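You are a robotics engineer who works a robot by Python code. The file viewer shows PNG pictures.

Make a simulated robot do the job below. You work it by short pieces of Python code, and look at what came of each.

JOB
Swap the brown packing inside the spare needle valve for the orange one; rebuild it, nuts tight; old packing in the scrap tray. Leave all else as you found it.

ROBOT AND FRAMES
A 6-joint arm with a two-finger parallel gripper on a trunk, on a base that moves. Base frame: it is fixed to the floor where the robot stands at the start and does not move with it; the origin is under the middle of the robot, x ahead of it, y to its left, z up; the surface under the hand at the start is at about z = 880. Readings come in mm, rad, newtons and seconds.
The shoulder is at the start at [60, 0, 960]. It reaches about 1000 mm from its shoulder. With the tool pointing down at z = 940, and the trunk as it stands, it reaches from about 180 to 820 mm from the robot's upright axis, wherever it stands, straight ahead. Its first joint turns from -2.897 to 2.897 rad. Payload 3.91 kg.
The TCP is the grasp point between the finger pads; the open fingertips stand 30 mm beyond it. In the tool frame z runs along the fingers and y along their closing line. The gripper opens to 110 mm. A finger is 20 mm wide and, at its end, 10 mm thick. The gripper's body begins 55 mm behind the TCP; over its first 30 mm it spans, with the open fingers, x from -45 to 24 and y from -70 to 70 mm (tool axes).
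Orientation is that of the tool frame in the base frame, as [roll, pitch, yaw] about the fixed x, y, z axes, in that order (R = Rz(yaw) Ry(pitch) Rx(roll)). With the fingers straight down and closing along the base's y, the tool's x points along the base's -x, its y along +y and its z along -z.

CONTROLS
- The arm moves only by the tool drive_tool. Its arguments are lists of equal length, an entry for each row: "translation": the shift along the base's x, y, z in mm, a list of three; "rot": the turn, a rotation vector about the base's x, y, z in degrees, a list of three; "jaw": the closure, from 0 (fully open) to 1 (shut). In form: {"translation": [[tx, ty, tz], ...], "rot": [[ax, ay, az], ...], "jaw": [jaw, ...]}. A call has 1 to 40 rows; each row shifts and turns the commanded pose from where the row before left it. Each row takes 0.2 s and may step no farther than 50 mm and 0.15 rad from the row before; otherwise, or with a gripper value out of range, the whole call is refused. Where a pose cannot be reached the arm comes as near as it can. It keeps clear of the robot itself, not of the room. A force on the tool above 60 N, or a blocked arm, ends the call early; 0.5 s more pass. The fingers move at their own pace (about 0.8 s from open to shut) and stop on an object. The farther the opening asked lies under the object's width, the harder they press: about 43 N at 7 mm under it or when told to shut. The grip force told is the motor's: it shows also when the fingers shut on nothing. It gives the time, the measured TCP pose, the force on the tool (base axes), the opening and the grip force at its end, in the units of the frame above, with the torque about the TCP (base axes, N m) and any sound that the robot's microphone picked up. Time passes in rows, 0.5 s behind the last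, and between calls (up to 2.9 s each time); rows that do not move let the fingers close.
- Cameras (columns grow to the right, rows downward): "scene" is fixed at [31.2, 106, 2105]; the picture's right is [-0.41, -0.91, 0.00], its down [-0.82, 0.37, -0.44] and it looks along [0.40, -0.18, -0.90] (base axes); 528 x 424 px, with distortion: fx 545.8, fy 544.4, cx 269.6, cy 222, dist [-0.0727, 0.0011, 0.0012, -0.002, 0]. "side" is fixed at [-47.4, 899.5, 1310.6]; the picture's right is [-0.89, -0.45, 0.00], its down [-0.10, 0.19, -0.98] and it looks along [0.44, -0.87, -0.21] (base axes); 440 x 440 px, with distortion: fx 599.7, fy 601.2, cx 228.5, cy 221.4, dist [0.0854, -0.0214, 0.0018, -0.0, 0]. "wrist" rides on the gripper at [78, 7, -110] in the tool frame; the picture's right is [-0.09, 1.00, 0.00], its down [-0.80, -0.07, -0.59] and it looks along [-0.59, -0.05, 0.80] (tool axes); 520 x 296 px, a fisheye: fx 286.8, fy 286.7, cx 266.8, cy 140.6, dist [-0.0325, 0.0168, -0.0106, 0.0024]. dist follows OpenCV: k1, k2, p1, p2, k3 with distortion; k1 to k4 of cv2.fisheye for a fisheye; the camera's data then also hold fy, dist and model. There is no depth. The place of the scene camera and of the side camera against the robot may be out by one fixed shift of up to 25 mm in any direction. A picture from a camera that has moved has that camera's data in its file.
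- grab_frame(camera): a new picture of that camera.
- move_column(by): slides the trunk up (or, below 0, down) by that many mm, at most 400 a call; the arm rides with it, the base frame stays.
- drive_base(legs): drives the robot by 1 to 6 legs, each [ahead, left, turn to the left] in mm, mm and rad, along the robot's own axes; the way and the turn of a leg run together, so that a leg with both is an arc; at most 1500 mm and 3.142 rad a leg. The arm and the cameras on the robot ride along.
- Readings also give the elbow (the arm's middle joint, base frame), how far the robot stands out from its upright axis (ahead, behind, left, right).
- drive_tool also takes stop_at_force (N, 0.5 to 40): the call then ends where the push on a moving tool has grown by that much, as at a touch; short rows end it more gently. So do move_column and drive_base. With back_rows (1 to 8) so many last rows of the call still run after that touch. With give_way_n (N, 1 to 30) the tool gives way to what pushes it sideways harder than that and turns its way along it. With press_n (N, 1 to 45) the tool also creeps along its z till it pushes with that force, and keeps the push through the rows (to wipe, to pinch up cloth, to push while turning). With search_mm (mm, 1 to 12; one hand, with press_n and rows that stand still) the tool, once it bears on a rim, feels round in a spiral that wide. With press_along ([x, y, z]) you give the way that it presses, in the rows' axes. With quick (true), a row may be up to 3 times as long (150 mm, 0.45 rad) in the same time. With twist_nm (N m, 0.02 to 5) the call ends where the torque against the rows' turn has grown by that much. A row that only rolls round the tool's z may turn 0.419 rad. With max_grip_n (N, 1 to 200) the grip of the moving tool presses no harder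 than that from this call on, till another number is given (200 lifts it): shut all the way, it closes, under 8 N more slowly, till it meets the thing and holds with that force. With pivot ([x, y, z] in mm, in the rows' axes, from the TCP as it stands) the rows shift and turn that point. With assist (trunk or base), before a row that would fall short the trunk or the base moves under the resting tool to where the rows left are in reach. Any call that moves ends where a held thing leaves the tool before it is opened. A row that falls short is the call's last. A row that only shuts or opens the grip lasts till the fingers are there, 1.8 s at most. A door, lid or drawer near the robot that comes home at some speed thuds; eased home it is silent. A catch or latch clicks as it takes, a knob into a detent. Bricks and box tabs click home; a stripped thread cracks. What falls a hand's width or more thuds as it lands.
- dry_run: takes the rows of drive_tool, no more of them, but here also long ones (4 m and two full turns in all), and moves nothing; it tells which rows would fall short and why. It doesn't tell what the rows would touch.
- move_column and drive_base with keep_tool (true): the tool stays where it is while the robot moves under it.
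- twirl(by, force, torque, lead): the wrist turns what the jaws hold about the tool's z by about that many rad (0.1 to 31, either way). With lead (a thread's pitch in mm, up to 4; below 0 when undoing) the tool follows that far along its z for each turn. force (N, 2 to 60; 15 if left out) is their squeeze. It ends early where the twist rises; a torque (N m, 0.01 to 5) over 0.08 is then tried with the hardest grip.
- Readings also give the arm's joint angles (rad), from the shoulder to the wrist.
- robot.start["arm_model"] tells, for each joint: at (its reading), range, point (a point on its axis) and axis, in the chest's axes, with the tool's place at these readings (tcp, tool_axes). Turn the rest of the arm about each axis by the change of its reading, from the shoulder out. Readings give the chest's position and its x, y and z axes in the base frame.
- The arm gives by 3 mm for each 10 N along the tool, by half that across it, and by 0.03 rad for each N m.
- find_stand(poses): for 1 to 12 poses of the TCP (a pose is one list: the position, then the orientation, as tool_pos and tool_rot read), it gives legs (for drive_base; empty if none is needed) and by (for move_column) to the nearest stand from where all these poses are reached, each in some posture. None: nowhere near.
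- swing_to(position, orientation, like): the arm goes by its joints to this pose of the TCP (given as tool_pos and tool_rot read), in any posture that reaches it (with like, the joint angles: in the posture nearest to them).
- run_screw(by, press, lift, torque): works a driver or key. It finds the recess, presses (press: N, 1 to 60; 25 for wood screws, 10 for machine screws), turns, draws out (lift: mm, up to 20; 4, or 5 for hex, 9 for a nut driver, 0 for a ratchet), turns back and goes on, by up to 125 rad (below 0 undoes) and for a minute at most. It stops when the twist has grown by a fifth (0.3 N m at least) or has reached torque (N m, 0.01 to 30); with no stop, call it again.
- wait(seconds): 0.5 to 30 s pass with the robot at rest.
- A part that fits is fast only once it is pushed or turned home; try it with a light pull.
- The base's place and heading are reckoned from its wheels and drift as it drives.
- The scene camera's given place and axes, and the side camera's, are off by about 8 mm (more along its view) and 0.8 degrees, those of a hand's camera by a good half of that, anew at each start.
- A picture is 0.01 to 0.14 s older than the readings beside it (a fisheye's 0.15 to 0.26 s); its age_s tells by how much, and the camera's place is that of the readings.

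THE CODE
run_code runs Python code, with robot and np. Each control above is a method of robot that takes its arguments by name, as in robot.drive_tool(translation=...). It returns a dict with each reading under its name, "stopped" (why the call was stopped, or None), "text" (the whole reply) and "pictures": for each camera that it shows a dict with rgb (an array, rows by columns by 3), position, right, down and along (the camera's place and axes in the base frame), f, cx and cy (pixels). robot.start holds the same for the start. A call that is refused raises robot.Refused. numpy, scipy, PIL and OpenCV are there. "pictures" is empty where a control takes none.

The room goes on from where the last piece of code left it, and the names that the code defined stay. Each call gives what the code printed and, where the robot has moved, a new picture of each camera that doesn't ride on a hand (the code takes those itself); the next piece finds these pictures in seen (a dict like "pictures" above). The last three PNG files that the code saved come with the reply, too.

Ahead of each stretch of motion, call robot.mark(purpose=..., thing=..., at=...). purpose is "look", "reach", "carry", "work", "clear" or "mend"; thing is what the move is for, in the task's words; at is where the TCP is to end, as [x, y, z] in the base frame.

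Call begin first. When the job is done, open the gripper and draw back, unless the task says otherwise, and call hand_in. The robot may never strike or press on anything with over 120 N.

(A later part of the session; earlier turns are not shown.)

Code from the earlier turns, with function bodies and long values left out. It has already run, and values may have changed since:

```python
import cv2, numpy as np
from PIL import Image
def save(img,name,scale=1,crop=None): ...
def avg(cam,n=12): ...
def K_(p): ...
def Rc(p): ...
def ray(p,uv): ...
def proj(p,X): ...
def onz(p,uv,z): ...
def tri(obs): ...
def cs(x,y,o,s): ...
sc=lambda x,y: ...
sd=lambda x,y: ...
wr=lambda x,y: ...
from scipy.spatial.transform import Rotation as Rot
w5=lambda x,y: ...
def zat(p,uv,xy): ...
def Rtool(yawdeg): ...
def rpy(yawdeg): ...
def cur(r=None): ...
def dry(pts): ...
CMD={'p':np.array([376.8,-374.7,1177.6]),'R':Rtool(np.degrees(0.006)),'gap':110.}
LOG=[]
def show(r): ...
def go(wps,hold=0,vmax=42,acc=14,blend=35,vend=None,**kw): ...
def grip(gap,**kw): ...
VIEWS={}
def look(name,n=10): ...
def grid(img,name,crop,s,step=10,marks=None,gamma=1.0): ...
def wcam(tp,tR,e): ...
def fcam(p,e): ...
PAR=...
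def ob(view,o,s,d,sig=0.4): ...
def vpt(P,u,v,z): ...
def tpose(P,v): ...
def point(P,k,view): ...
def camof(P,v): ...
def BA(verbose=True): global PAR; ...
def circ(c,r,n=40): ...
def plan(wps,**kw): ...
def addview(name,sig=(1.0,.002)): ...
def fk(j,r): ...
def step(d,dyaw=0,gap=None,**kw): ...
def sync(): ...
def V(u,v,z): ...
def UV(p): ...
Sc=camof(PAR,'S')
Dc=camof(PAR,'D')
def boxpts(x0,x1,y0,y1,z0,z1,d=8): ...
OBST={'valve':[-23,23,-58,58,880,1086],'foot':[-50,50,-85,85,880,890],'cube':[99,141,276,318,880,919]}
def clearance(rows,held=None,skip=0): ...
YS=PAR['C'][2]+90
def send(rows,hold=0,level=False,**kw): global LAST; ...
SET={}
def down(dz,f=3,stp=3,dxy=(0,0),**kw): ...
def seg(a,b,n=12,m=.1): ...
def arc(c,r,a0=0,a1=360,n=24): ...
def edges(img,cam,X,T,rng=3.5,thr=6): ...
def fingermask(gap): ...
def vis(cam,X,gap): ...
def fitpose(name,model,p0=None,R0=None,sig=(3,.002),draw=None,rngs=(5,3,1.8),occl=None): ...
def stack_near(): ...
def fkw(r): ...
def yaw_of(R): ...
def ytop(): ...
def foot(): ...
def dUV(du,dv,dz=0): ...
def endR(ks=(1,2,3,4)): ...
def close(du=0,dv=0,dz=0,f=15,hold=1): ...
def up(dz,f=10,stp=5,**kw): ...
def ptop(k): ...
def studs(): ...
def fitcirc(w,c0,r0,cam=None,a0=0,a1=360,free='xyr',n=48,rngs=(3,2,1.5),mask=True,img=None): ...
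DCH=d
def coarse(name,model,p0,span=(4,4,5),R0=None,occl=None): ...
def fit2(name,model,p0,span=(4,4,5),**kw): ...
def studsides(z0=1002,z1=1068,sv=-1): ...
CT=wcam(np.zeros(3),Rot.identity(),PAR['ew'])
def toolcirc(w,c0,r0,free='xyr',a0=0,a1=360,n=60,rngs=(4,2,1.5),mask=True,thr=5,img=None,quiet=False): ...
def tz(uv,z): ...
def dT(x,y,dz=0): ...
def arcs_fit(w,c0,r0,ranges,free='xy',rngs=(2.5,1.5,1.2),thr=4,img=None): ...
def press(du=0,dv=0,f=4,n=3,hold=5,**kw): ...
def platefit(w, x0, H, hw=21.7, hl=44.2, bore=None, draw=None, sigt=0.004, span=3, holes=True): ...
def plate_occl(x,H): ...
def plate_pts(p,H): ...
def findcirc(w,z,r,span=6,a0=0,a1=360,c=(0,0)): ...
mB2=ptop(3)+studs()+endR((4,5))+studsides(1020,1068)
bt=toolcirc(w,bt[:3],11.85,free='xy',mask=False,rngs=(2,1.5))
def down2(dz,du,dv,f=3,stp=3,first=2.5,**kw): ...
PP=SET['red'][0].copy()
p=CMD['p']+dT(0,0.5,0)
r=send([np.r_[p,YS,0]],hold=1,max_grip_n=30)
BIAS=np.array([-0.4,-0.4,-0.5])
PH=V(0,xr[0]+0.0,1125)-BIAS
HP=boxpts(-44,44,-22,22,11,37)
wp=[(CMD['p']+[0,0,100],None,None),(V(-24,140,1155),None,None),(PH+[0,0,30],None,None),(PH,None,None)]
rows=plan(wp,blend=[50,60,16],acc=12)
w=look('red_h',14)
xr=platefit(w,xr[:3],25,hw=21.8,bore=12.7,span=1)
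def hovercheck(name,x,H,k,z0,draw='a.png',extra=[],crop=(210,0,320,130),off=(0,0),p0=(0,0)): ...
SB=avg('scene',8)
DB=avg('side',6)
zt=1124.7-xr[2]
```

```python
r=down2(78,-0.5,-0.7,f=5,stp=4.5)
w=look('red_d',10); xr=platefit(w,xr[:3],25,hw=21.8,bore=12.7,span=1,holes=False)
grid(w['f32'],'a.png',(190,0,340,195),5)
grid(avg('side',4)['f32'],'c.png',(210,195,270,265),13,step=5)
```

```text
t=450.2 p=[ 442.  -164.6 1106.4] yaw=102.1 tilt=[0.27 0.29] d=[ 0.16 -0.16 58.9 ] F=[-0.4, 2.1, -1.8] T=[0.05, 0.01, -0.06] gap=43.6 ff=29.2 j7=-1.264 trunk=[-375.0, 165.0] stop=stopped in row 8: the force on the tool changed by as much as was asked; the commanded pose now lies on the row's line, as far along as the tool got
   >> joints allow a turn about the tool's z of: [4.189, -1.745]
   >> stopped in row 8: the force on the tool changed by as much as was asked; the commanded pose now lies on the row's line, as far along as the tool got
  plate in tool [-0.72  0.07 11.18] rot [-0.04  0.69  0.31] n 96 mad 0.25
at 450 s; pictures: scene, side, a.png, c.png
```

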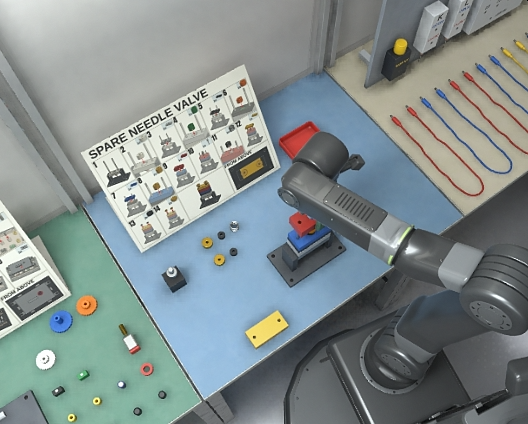

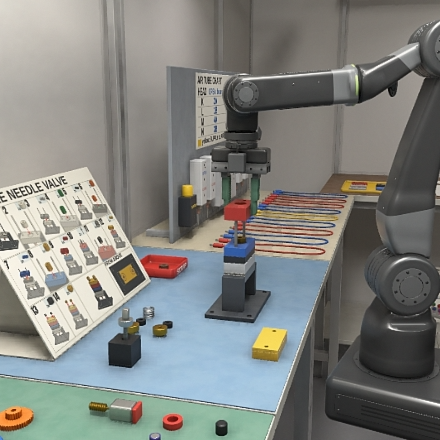

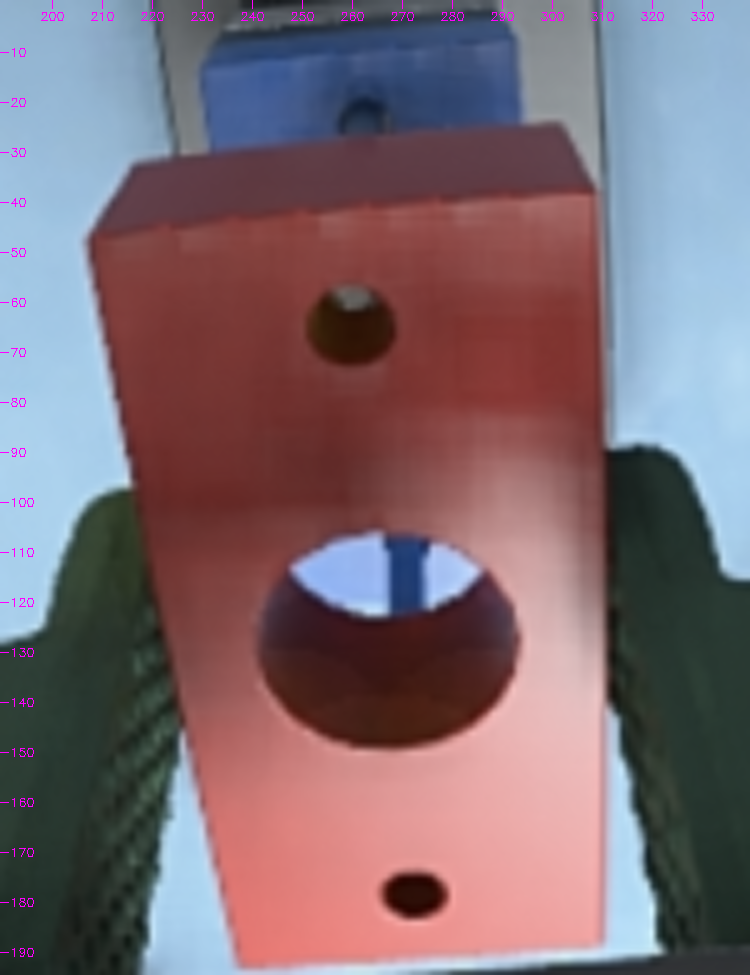

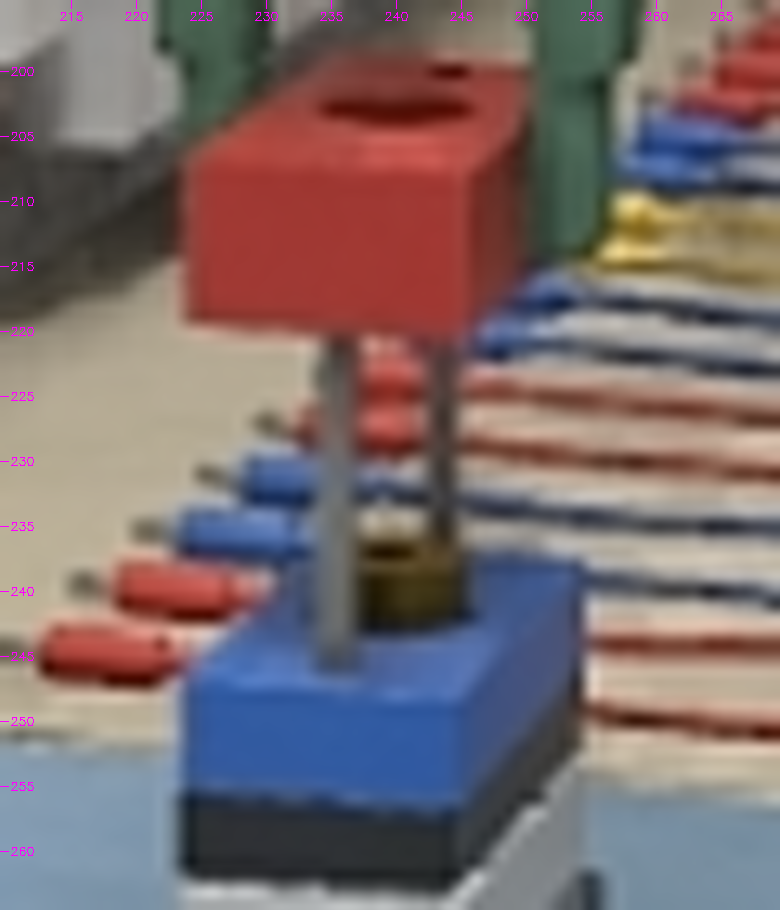

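```python
hovercheck('red_d',xr,25,3,1105.3,extra=[seg(V(su*3.0,33.6,1018),V(su*3.0,33.6,1032),8) for su in(1,-1)],p0=(0,-1.5))
w=VIEWS['red_d']
mk=[(proj(CT,circ([33.6+xr[0],xr[1],23.3],2.2,20)),(255,255,0)),(proj(CT,circ([33.6+xr[0],xr[1],11.0],3.85,20)),(0,255,0))]
grid(w['f32'],'b.png',(245,48,275,76),22,step=5,marks=mk,gamma=.7)
for p,y,r in LOG[-32:]:
    u=UV(p)
    if abs(u[0])<6 and abs(u[1])<6: print(u,UV(fkw(r)[0]),r['joint angles'],r['chest position'],r['contact_force'],'stop' if r['stopped'] else '')
```

```text
red_d est [ 441.2  -165.03 1105.31] uv [  -0.78   -1.54 1105.31] +- [0.17 0.13 0.15] est-cmd [-0.64 -0.59 -1.09] yaw 102.08 tilt [0.27 0.29] n 17 mad 0.18
  hole [ -0.68  -0.97 -12.59]
  hole [ -0.65  -0.98 -13.13]
[   1.59    0.28 1035.  ] [   1.74   -1.03 1031.31] [-0.508, 0.084, 0.0, 1.791, 0.002, 1.267, -1.264] [78.0, -263.3, 959.3] [0.0, 0.4, -0.8] 
[   0.99    2.68 1034.  ] [   0.96    1.67 1031.77] [-0.518, 0.082, 0.0, 1.792, 0.0, 1.267, -1.253] [77.9, -263.3, 959.3] [1.0, 0.2, -0.7] 
[   0.99    2.68 1034.  ] [   0.64    1.47 1031.11] [-0.518, 0.082, 0.0, 1.794, 0.0, 1.265, -1.251] [77.9, -263.4, 959.3] [0.1, -0.1, 1.4] 
[   0.99    2.68 1064.  ] [   0.1     2.69 1062.34] [-0.522, 0.051, 0.0, 1.73, 0.0, 1.361, -1.248] [77.8, -263.4, 959.3] [0.2, 0.5, 0.2] 
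[   1.18    0.77 1048.5 ] [   1.55    0.49 1048.69] [-0.515, 0.068, 0.0, 1.754, 0.003, 1.323, -1.258] [78.1, -264.3, 959.4] [-0.2, 0.1, 1.0] 
[   1.28    0.37 1028.5 ] [   0.54   -0.06 1033.89] [-0.518, 0.079, 0.0, 1.789, -0.003, 1.274, -1.253] [78.0, -264.3, 959.3] [0.3, -0.1, 0.4] stop
[   0.98    0.97 1034.9 ] [   0.11    1.3  1030.95] [-0.524, 0.082, 0.0, 1.796, -0.005, 1.264, -1.25] [77.9, -264.4, 959.4] [0.0, -0.7, 3.2] 
[   0.98    0.97 1030.7 ] [   0.35    1.86 1029.04] [-0.524, 0.084, 0.0, 1.799, -0.003, 1.258, -1.248] [78.0, -264.3, 959.3] [0.7, -0.2, 0.2] 
[   1.14    0.58 1127.5 ] [  -0.11    1.56 1125.8 ] [-0.52, 0.009, 0.0, 1.587, 0.0, 1.545, -1.253] [78.4, -263.5, 959.4] [0.3, 0.7, -2.5] 
[   1.24    0.68 1049.5 ] [   1.11    1.79 1104.79] [-0.52, 0.021, 0.0, 1.635, 0.0, 1.484, -1.253] [78.5, -263.6, 959.3] [-0.3, -1.3, -2.8] stop
[   0.94    0.28 1048.3 ] [   0.27    1.01 1104.64] [-0.518, 0.019, 0.0, 1.637, 0.0, 1.484, -1.255] [78.4, -263.5, 959.2] [0.2, -0.7, -2.9] stop
[   0.94    0.28 1049.5 ] [   0.74    1.2  1049.73] [-0.518, 0.061, 0.0, 1.758, 0.0, 1.321, -1.255] [78.5, -263.4, 959.4] [-0.9, 0.3, -2.1] 
[   0.94    0.28 1029.5 ] [   0.91    1.15 1032.67] [-0.518, 0.079, 0.0, 1.792, 0.0, 1.269, -1.255] [78.5, -263.5, 959.3] [-0.4, 0.7, -1.0] stop
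[   0.94    0.28 1033.9 ] [   0.13    0.95 1032.15] [-0.518, 0.079, 0.0, 1.794, 0.0, 1.269, -1.255] [78.4, -263.5, 959.4] [0.9, 1.1, 0.5] 
[   1.04    0.69 1064.5 ] [   3.48    1.88 1064.29] [-0.517, 0.054, 0.0, 1.724, -0.002, 1.363, -1.257] [78.9, -262.6, 960.1] [1.2, -0.2, -0.2] 
[   0.14    1.24 1044.5 ] [  -0.79    1.33 1047.29] [-0.52, 0.063, 0.0, 1.763, -0.002, 1.316, -1.253] [77.4, -263.6, 959.1] [-0.4, 0.9, 0.3] stop
[   0.14    1.24 1048.9 ] [  -0.72    0.69 1047.39] [-0.518, 0.063, 0.0, 1.763, -0.002, 1.316, -1.255] [77.4, -263.6, 959.2] [0.6, 0.2, -0.4] 
[   0.47   -0.4  1125.5 ] [   0.66    2.06 1124.68] [-0.517, 0.01, 0.0, 1.59, 0.002, 1.536, -1.257] [77.9, -262.9, 959.8] [0.1, -0.6, -1.9] 
[  -0.03   -1.1  1047.5 ] [  -0.37   -0.02 1105.86] [-0.51, 0.016, 0.0, 1.637, 0.003, 1.484, -1.264] [77.9, -262.6, 959.7] [-0.4, 2.1, -1.8] stop
at 450 s; pictures: a.png, b.png
```

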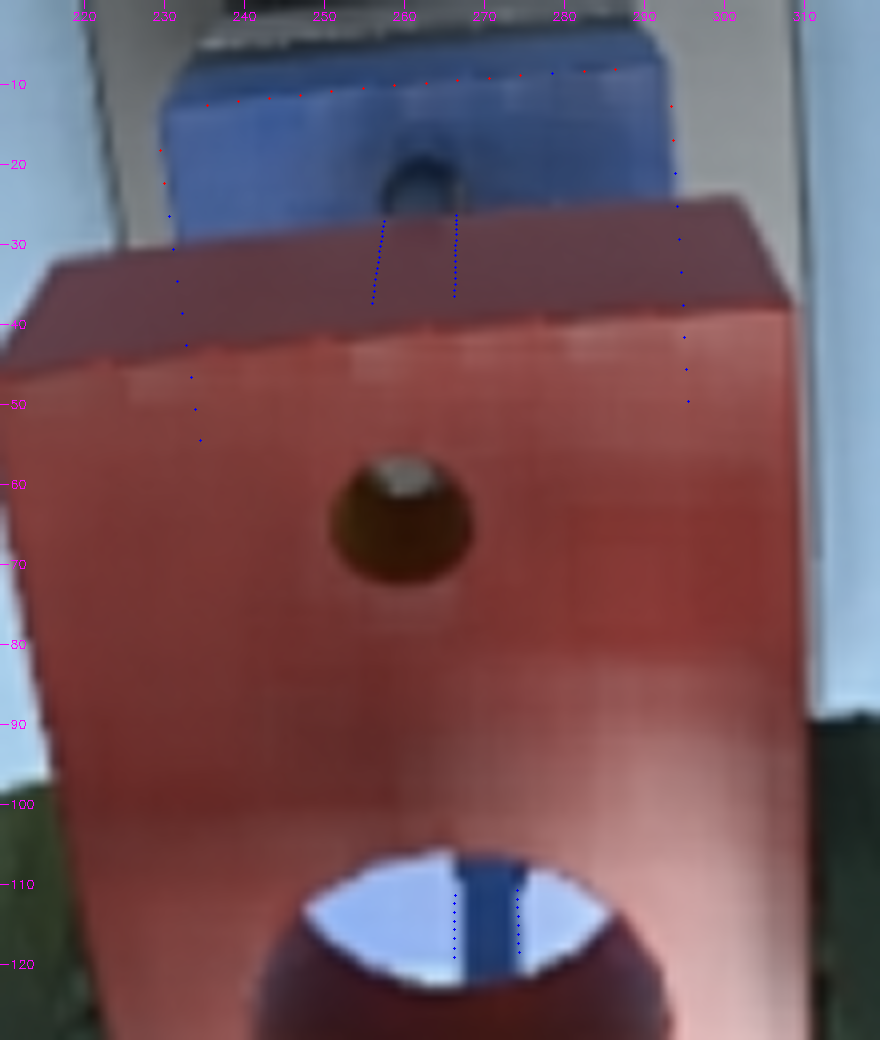

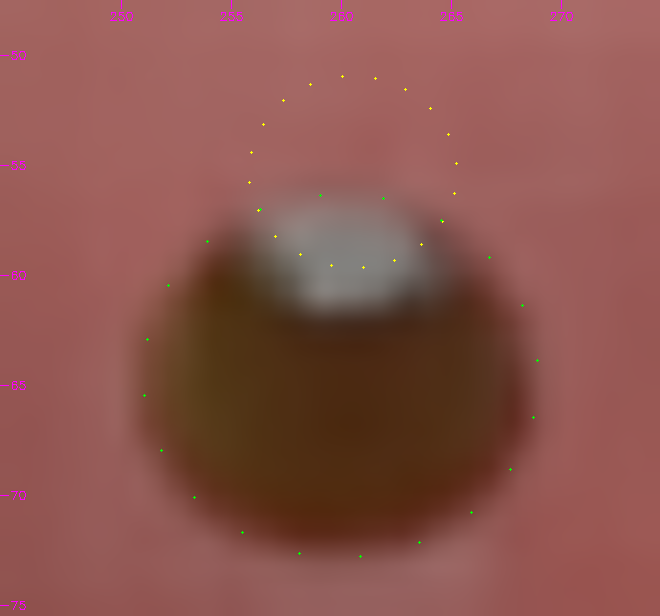

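```python
robot.mark(purpose='work',thing='red plate',at=list(V(0,0,1051)))
r=press(0.2,0.3,f=4,n=1,hold=20)
w=look('red_d2',10); xr=platefit(w,xr[:3],25,hw=21.8,bore=12.7,span=1,holes=False)
grid(w['f32'],'a.png',(190,0,340,195),5)
grid(avg('side',4)['f32'],'c.png',(210,195,270,265),13,step=5)
```

```text
t=454.6 p=[ 442.1 -164.6 1106.2] yaw=102.1 tilt=[0.27 0.29] d=[ 0.12 -0.49 -0.2 ] F=[-2.3, 3.3, 0.2] T=[0.0, 0.03, 0.0] gap=43.6 ff=28.6 j7=-1.265 trunk=[-375.0, 165.0] stop=None
   >> mean force: [-1.63, 3.44, 1.92]
   >> joints allow a turn about the tool's z of: [4.189, -1.745]
  plate in tool [-0.71  0.1  11.12] rot [-0.03  0.71  0.33] n 95 mad 0.22
at 455 s; pictures: scene, side, a.png, c.png
```

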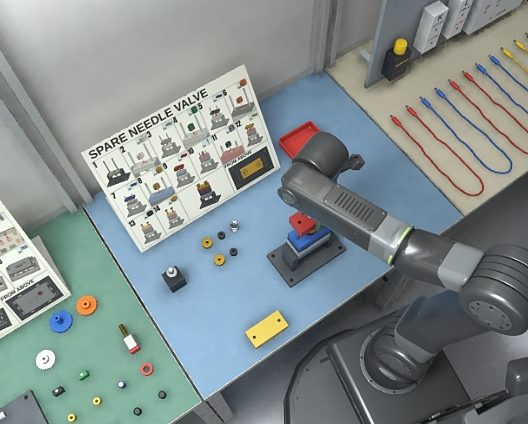

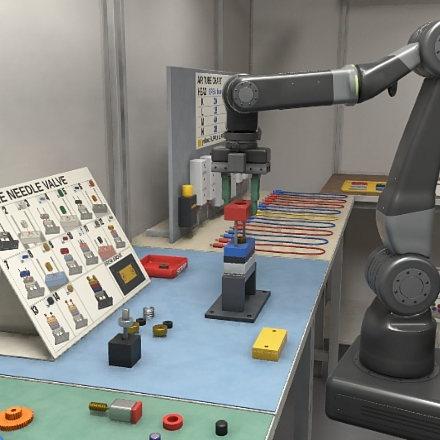

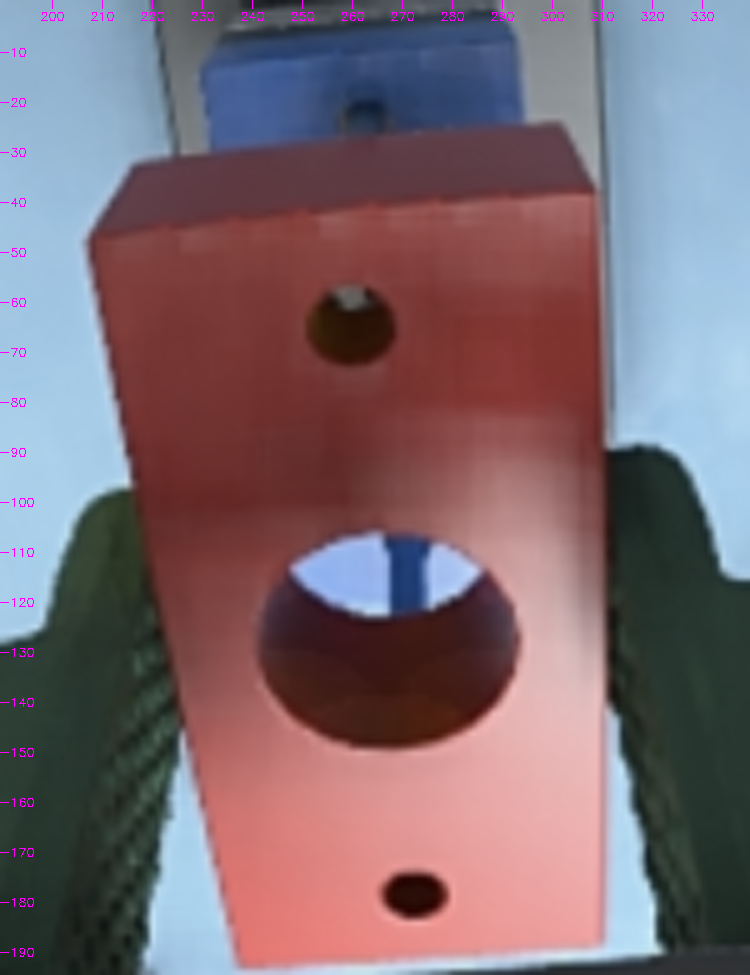

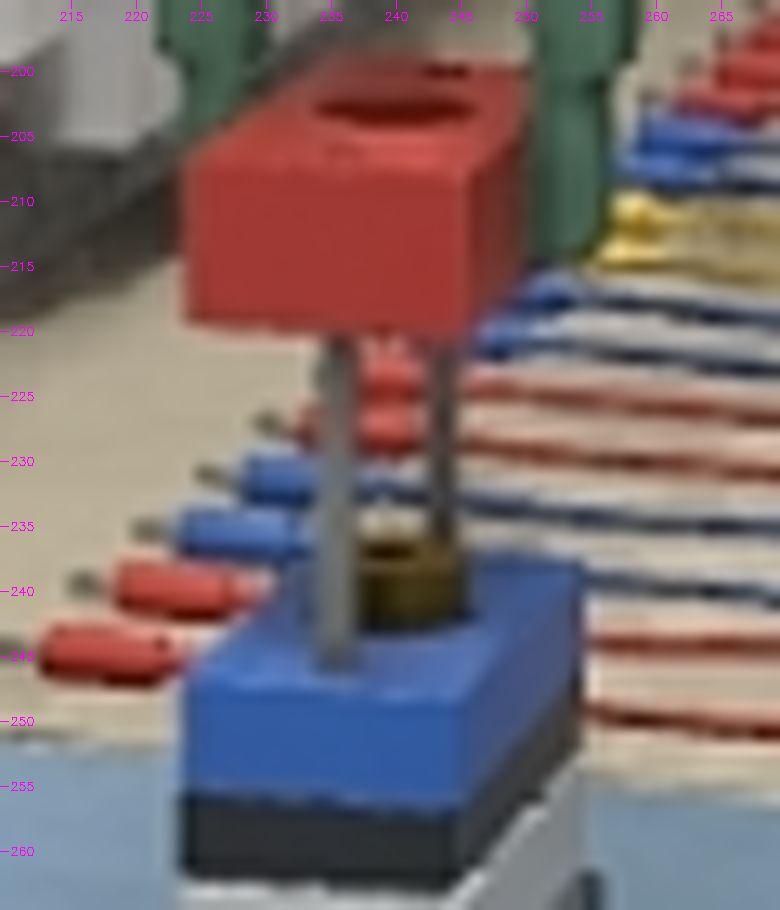

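```python
r=press(-0.15,0.9,f=3,n=3,hold=4)
w=look('red_d3',10)
grid(w['f32'],'a.png',(190,0,340,195),5)
```

```text
t=456.4 p=[ 442.  -164.1 1103.9] yaw=102.1 tilt=[0.27 0.29] d=[ 0.35 -0.84 -2.3 ] F=[-0.3, -0.2, -2.7] T=[0.03, 0.02, 0.01] gap=43.6 ff=28.2 j7=-1.26 trunk=[-375.0, 165.0] stop=None
   >> mean force: [0.2, -0.26, -0.27]
   >> joints allow a turn about the tool's z of: [4.189, -1.745]
at 456 s; pictures: scene, side, a.png
```

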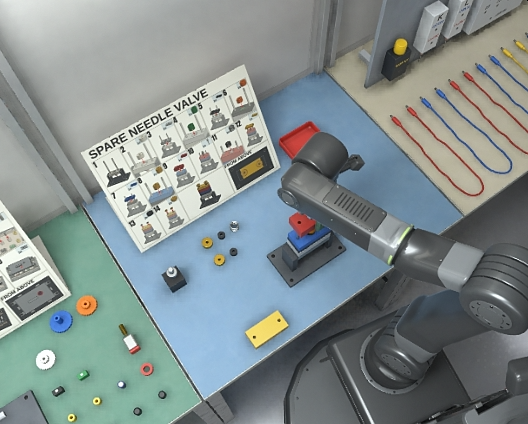

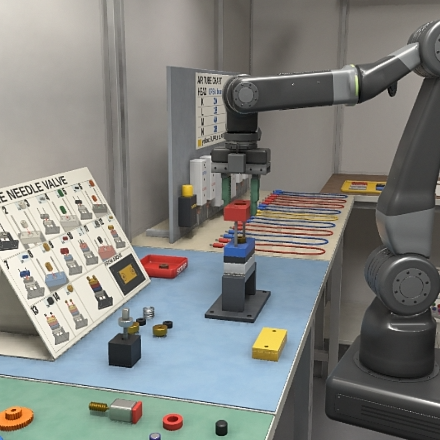

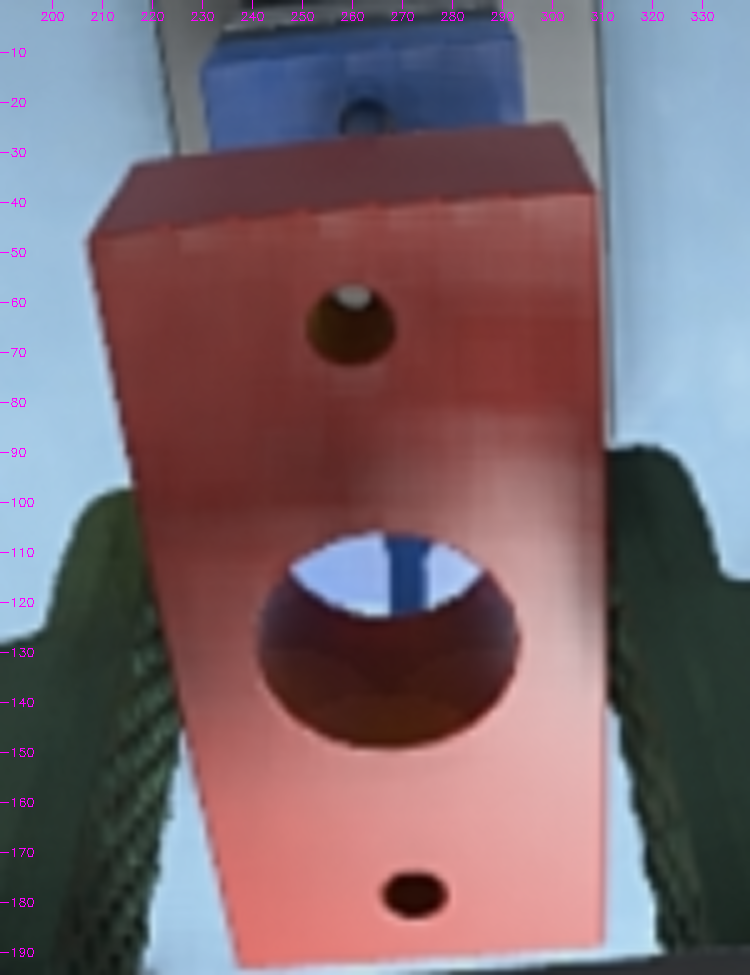

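```python
robot.mark(purpose='carry',thing='red plate',at=list(V(0,0,1051)))
r=down2(57,0,0.15,f=6,stp=4.5)
w=look('red_d4',10); xr=platefit(w,xr[:3],25,hw=21.8,bore=12.7,span=1,holes=False)
grid(w['f32'],'a.png',(190,0,340,195),5)
grid(avg('side',4)['f32'],'c.png',(210,195,270,265),13,step=5)
```

```text
t=460.0 p=[ 441.8 -163.9 1050.5] yaw=102.1 tilt=[0.27 0.29] d=[ 0.18 -0.79  3.6 ] F=[0.2, -0.8, -2.3] T=[0.03, 0.03, 0.0] gap=43.6 ff=28.7 j7=-1.26 trunk=[-375.0, 165.0] stop=stopped in row 15: the force on the tool changed by as much as was asked; the commanded pose now lies on the row's line, as far along as the tool got
   >> joints allow a turn about the tool's z of: [4.189, -1.745]
   >> stopped in row 15: the force on the tool changed by as much as was asked; the commanded pose now lies on the row's line, as far along as the tool got
  plate in tool [-0.72  0.09 11.15] rot [0.02 0.83 0.29] n 92 mad 0.19
at 460 s; pictures: scene, side, a.png, c.png
```

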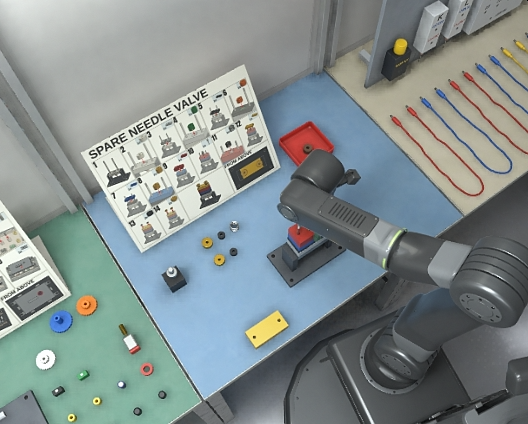

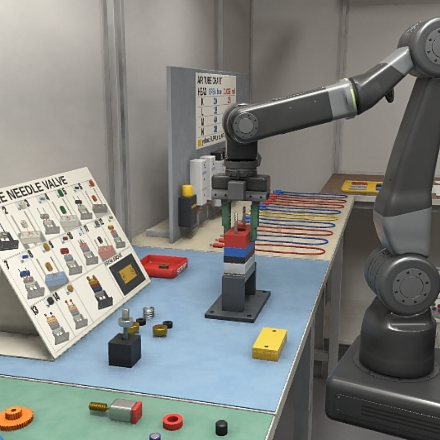

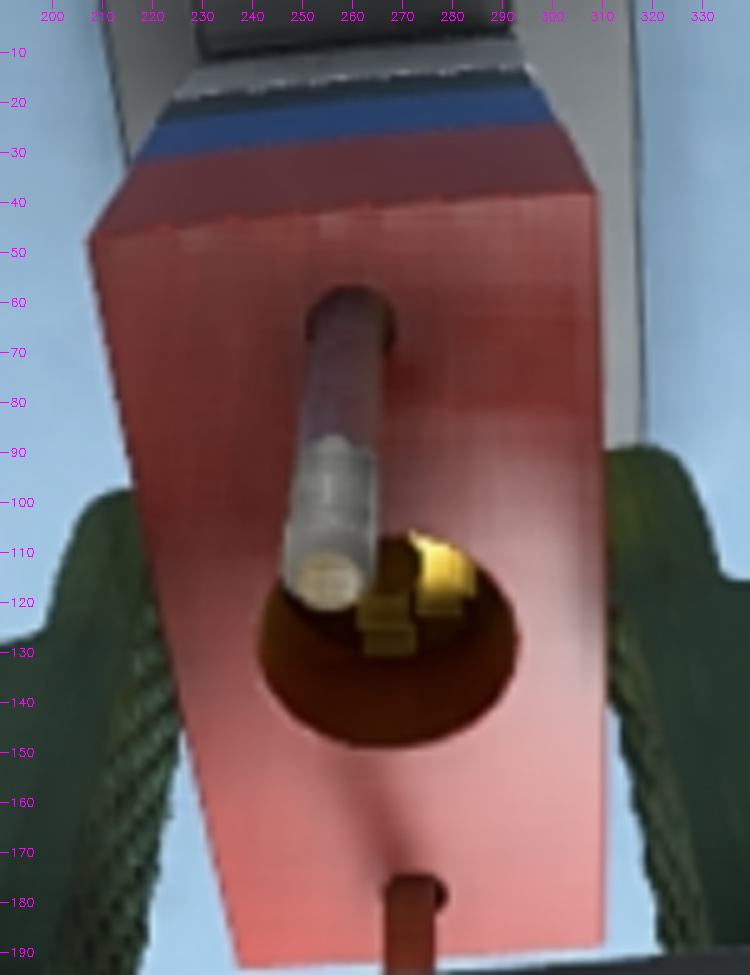

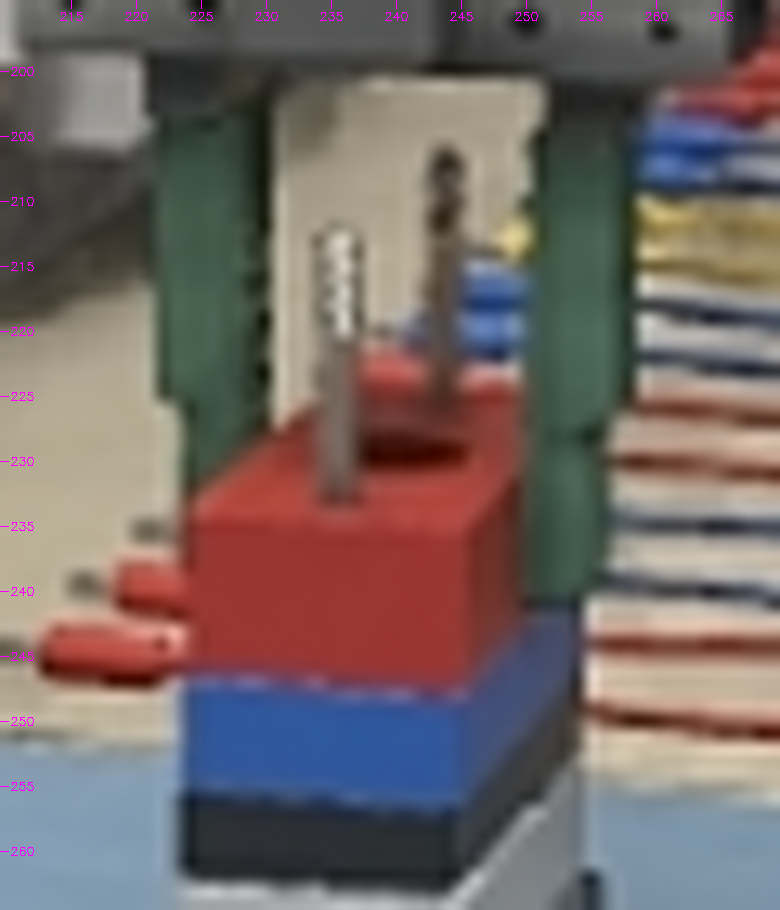

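```python
robot.mark(purpose='clear',thing='red plate',at=list(V(0,0,1130)))
grip(56)
CMD['p'][2]=1051.0
PP=SET['needle'][0].copy(); PP[2]=989.0
wp=[(CMD['p']+[0,0,50],None,56),(CMD['p']+dUV(4,10,95),None,32),(V(80,200,1110),None,None),(PP+[0,0,70],None,None),(PP,None,None)]
rows=plan(wp,blend=[20,30,60,35]); clearance(rows); print(rows[:,4])
robot.mark(purpose='reach',thing='needle',at=list(PP))
go(wp,blend=[20,30,60,35],hold=2,level=(0.25,0.25))
w=look('ndl_p',10)
a=grid(w['f32'],None,(225,20,310,135),8,step=5,gamma=.7); b=grid(VIEWS['cube_set']['f32'],None,(225,20,310,135),8,step=5,gamma=.7)
Image.fromarray(np.hstack([a,b])).save('a.png')
```

```text
t=460.8 p=[ 442.  -163.7 1050.4] yaw=102.1 tilt=[0.27 0.29] d=[ 0.38 -0.59 -0.1 ] F=[0.4, -0.3, -0.5] T=[-0.03, -0.02, 0.0] gap=55.5 ff=0.0 j7=-1.26 trunk=[-375.0, 165.0] stop=None
   >> mean force: [0.21, 0.0, 0.0]
   >> joints allow a turn about the tool's z of: [4.189, -1.745]
  clr ('body', 'valve') [29, 51, 86, 110, 105, 99, 105, 121, 121, 128, 143, 154, 149, 147, 147]
  clr ('fing', 'valve') [4, 0, 1, 25, 20, 33, 66, 103, 139, 174, 209, 236, 240, 240, 240]
  clr ('fing', 'needle') [279, 288, 296, 284, 249, 214, 180, 149, 119, 92, 71, 44, 13, 0, 0]
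[56. 32. 32. 32. 32. 32. 32. 32. 32. 32. 32. 32. 32. 32. 32.]
rows 15
t=464.9 p=[500.1 154.5 990.4] yaw=101.8 tilt=[-0.31 -0.07] d=[ 0.54 -0.14  1.4 ] F=[0.6, 0.0, 0.5] T=[0.02, 0.0, -0.01] gap=31.5 ff=0.0 j7=-0.806 trunk=[-375.0, 165.0] stop=None
   >> mean force: [0.0, 0.09, -0.24]
   >> joints allow a turn about the tool's z of: [3.665, -2.094]
at 465 s; pictures: scene, side, a.png
```

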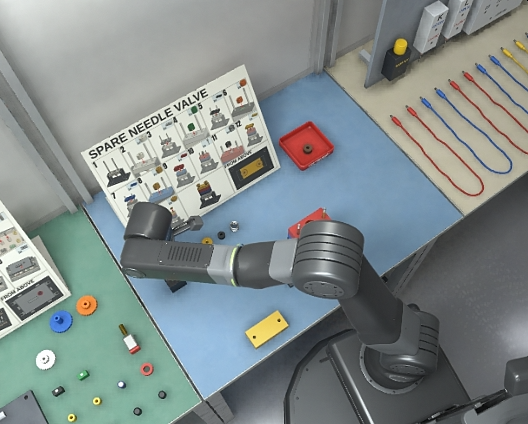

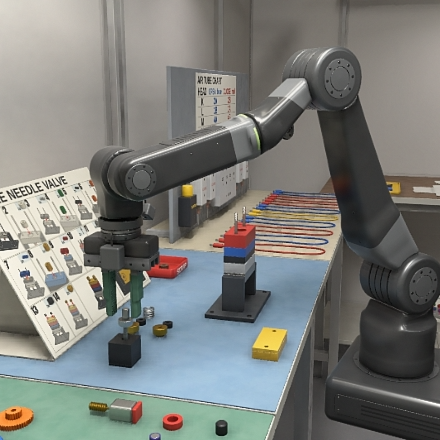

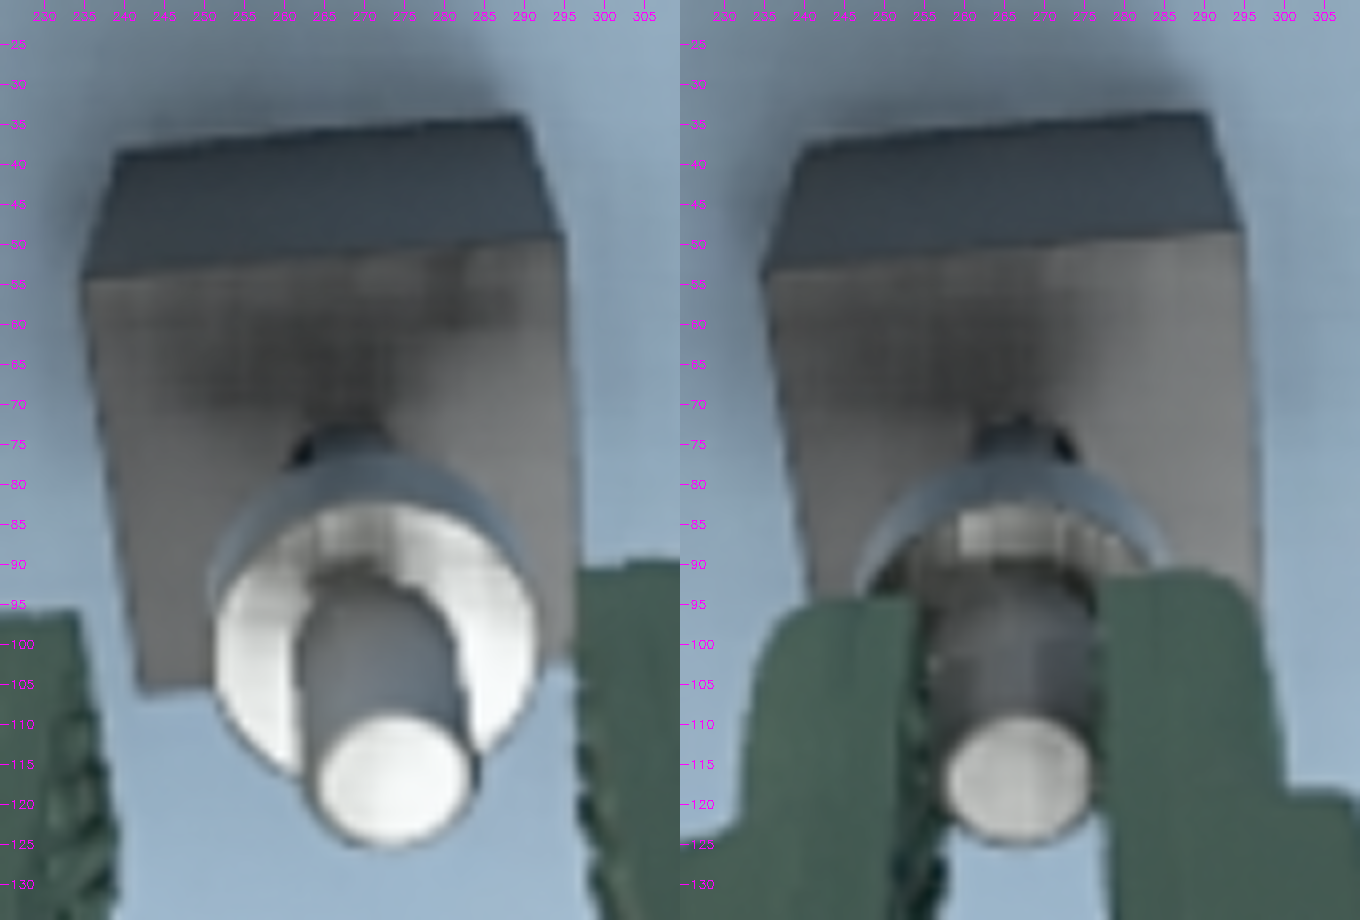

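```python
r=close(f=35,hold=1)
w=look('ndl_p2',6)
robot.mark(purpose='carry',thing='needle',at=list(V(0,0,1072)))
if 10<r['finger_gap']<12.5: r=up(50,f=8,stp=5)
w2=look('ndl_p3',10)
a=grid(w['f32'],None,(235,30,300,135),7,step=5,gamma=.7); b=grid(w2['f32'],None,(235,30,300,135),7,step=5,gamma=.7); c=grid(VIEWS['cube_h']['f32'],None,(235,30,300,135),7,step=5,gamma=.7)
Image.fromarray(np.hstack([a,b,c])).save('a.png')
d=avg('side',6)
a=grid(d['f32'],None,(104,270,144,345),12,step=5,gamma=.8); b=grid(DCH['f32'],None,(104,270,144,345),12,step=5,gamma=.8)
Image.fromarray(np.hstack([a,b])).save('b.png')
```

```text
t=466.3 p=[499.1 154.8 990.3] yaw=102.0 tilt=[-0.37 -0.08] d=[-0.46  0.16  1.3 ] F=[0.4, 1.1, 1.0] T=[0.1, -0.01, 0.01] gap=10.8 ff=30.7 j7=-0.808 trunk=[-375.0, 165.0] stop=None
   >> mean force: [-0.11, 0.25, -0.19]
   >> joints allow a turn about the tool's z of: [3.665, -2.094]
t=468.8 p=[ 500.   154.7 1041.9] yaw=101.9 tilt=[-0.39 -0.26] d=[0.44 0.06 2.9 ] F=[-0.4, -0.9, 0.0] T=[0.01, -0.01, -0.01] gap=10.8 ff=31.2 j7=-0.806 trunk=[-375.0, 165.0] stop=None
   >> joints allow a turn about the tool's z of: [3.665, -2.094]
at 469 s; pictures: scene, side, a.png, b.png
```

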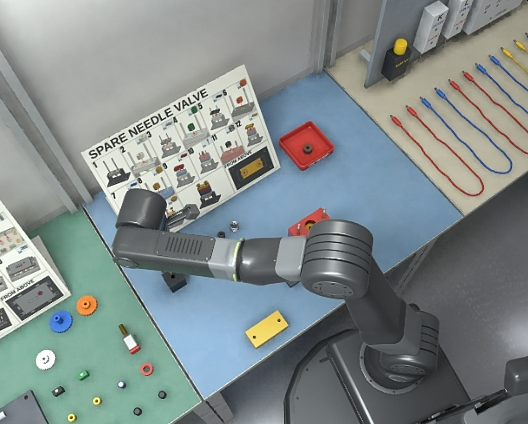

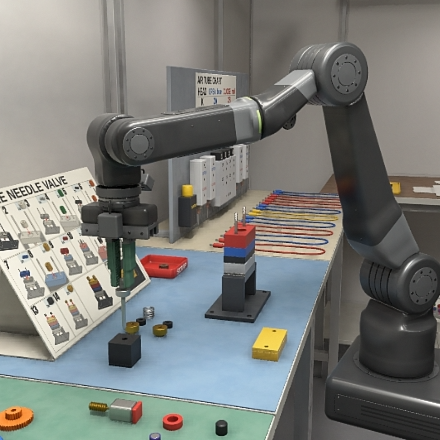

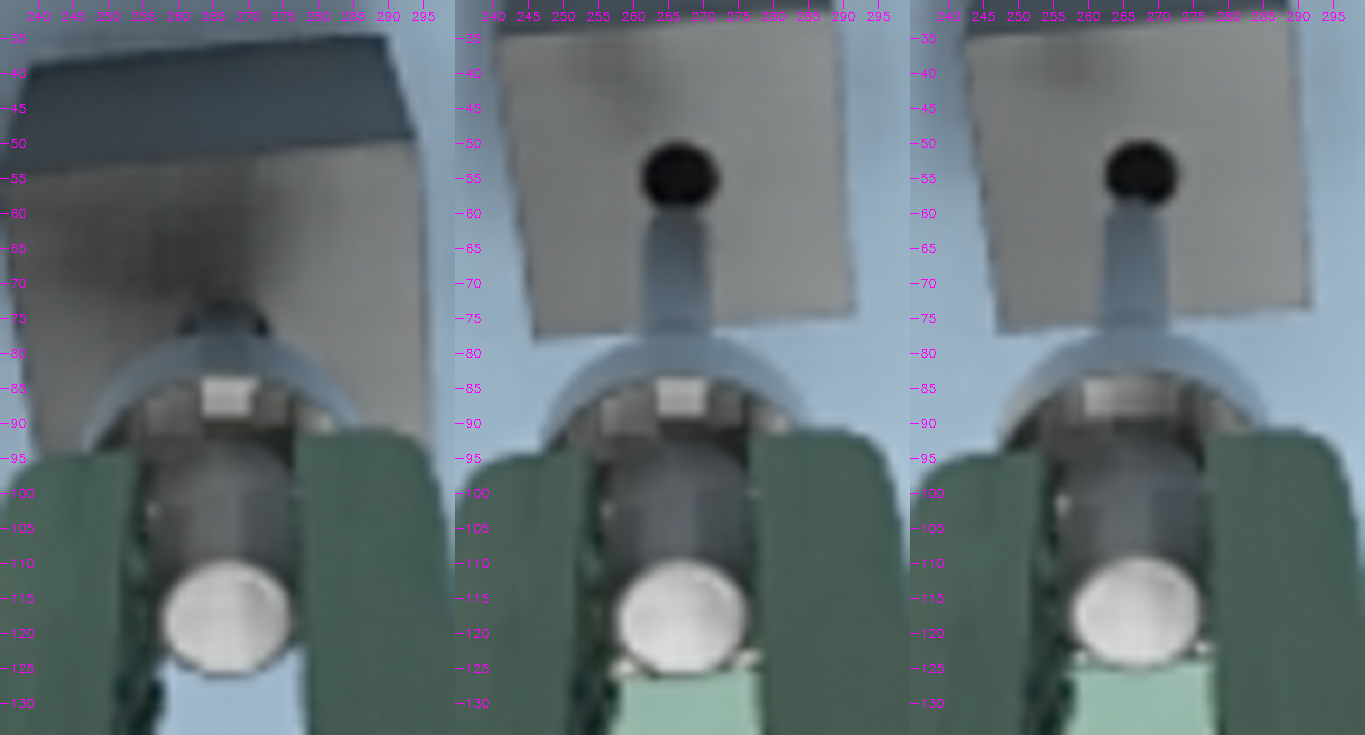

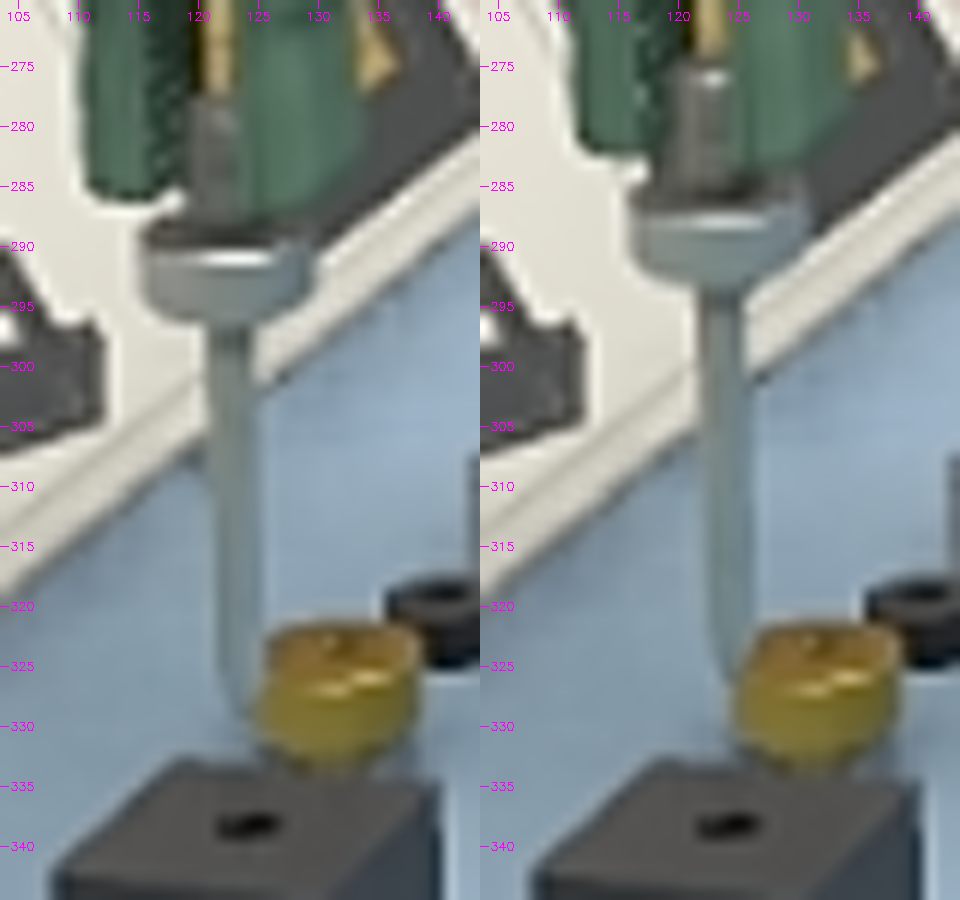

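```python
del OBST['needle']
BIAS=np.array([-0.5,-0.3,0.5])
PH=V(0,-0.3,1146)-BIAS
HN=boxpts(-4,4,-4,4,30,111)
wp=[(CMD['p']+[0,0,40],None,None),(V(45,110,1225),None,None),(PH+[0,0,80],None,None),(PH,None,None)]
rows=plan(wp,blend=[25,60,25],acc=11); clearance(rows,held=HN); print(UV(rows[-8:,:3]))
go(wp,blend=[25,60,25],acc=11,hold=2,level=(-0.3,-0.1))
w=look('ndl_h',14)
mR2=ptop(2)+studs()+[arc(V(0,0,1040.5),12.6,n=24)]
fit2('ndl_h',mR2,CMD['p']+BIAS,draw=('a.png',(215,0,320,130),8))
grid(w['f32'],'b.png',(245,35,290,80),20,step=5,gamma=.6)
grid(avg('side',6)['f32'],'c.png',(220,175,260,245),13,step=5,marks=[(proj(Dc,seg(V(0,0,1030),V(0,0,1120),30)[0]),(255,255,0))])
```

```text
clr ('fing', 'valve') [242, 241, 226, 196, 164, 136, 106, 71, 39, 28, 27, 0, 0, 0, 0]
  clr ('fing', 'cube') [16, 35, 59, 85, 118, 154, 193, 232, 268, 301, 334, 331, 319, 312, 310]
[[  52.33  128.08 1207.44]
 [  37.66   91.79 1220.9 ]
 [  22.23   53.61 1225.26]
 [   6.73   15.19 1224.53]
 [   0.55   -0.11 1194.4 ]
 [   0.55   -0.11 1167.23]
 [   0.55   -0.11 1150.93]
 [   0.55   -0.11 1145.5 ]]
rows 15
t=472.9 p=[ 441.6 -164.2 1146.1] yaw=102.0 tilt=[ 0.23 -0.07] d=[-0.61 -0.84  0.6 ] F=[-0.3, -0.6, -0.8] T=[-0.01, 0.03, -0.04] gap=10.8 ff=30.8 j7=-1.257 trunk=[-375.0, 165.0] stop=None
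   >> mean force: [0.03, 0.17, -0.49]
   >> joints allow a turn about the tool's z of: [4.189, -1.745]
ndl_h est [ 440.98 -165.19 1145.25] uv [  -1.03   -1.66 1145.25] +- [0.22 0.24 0.36] est-cmd [-1.23 -1.84 -0.25] yaw 101.95 tilt [ 0.22 -0.05] n 93 mad 0.33
at 473 s; pictures: scene, side, a.png, b.png, c.png
```

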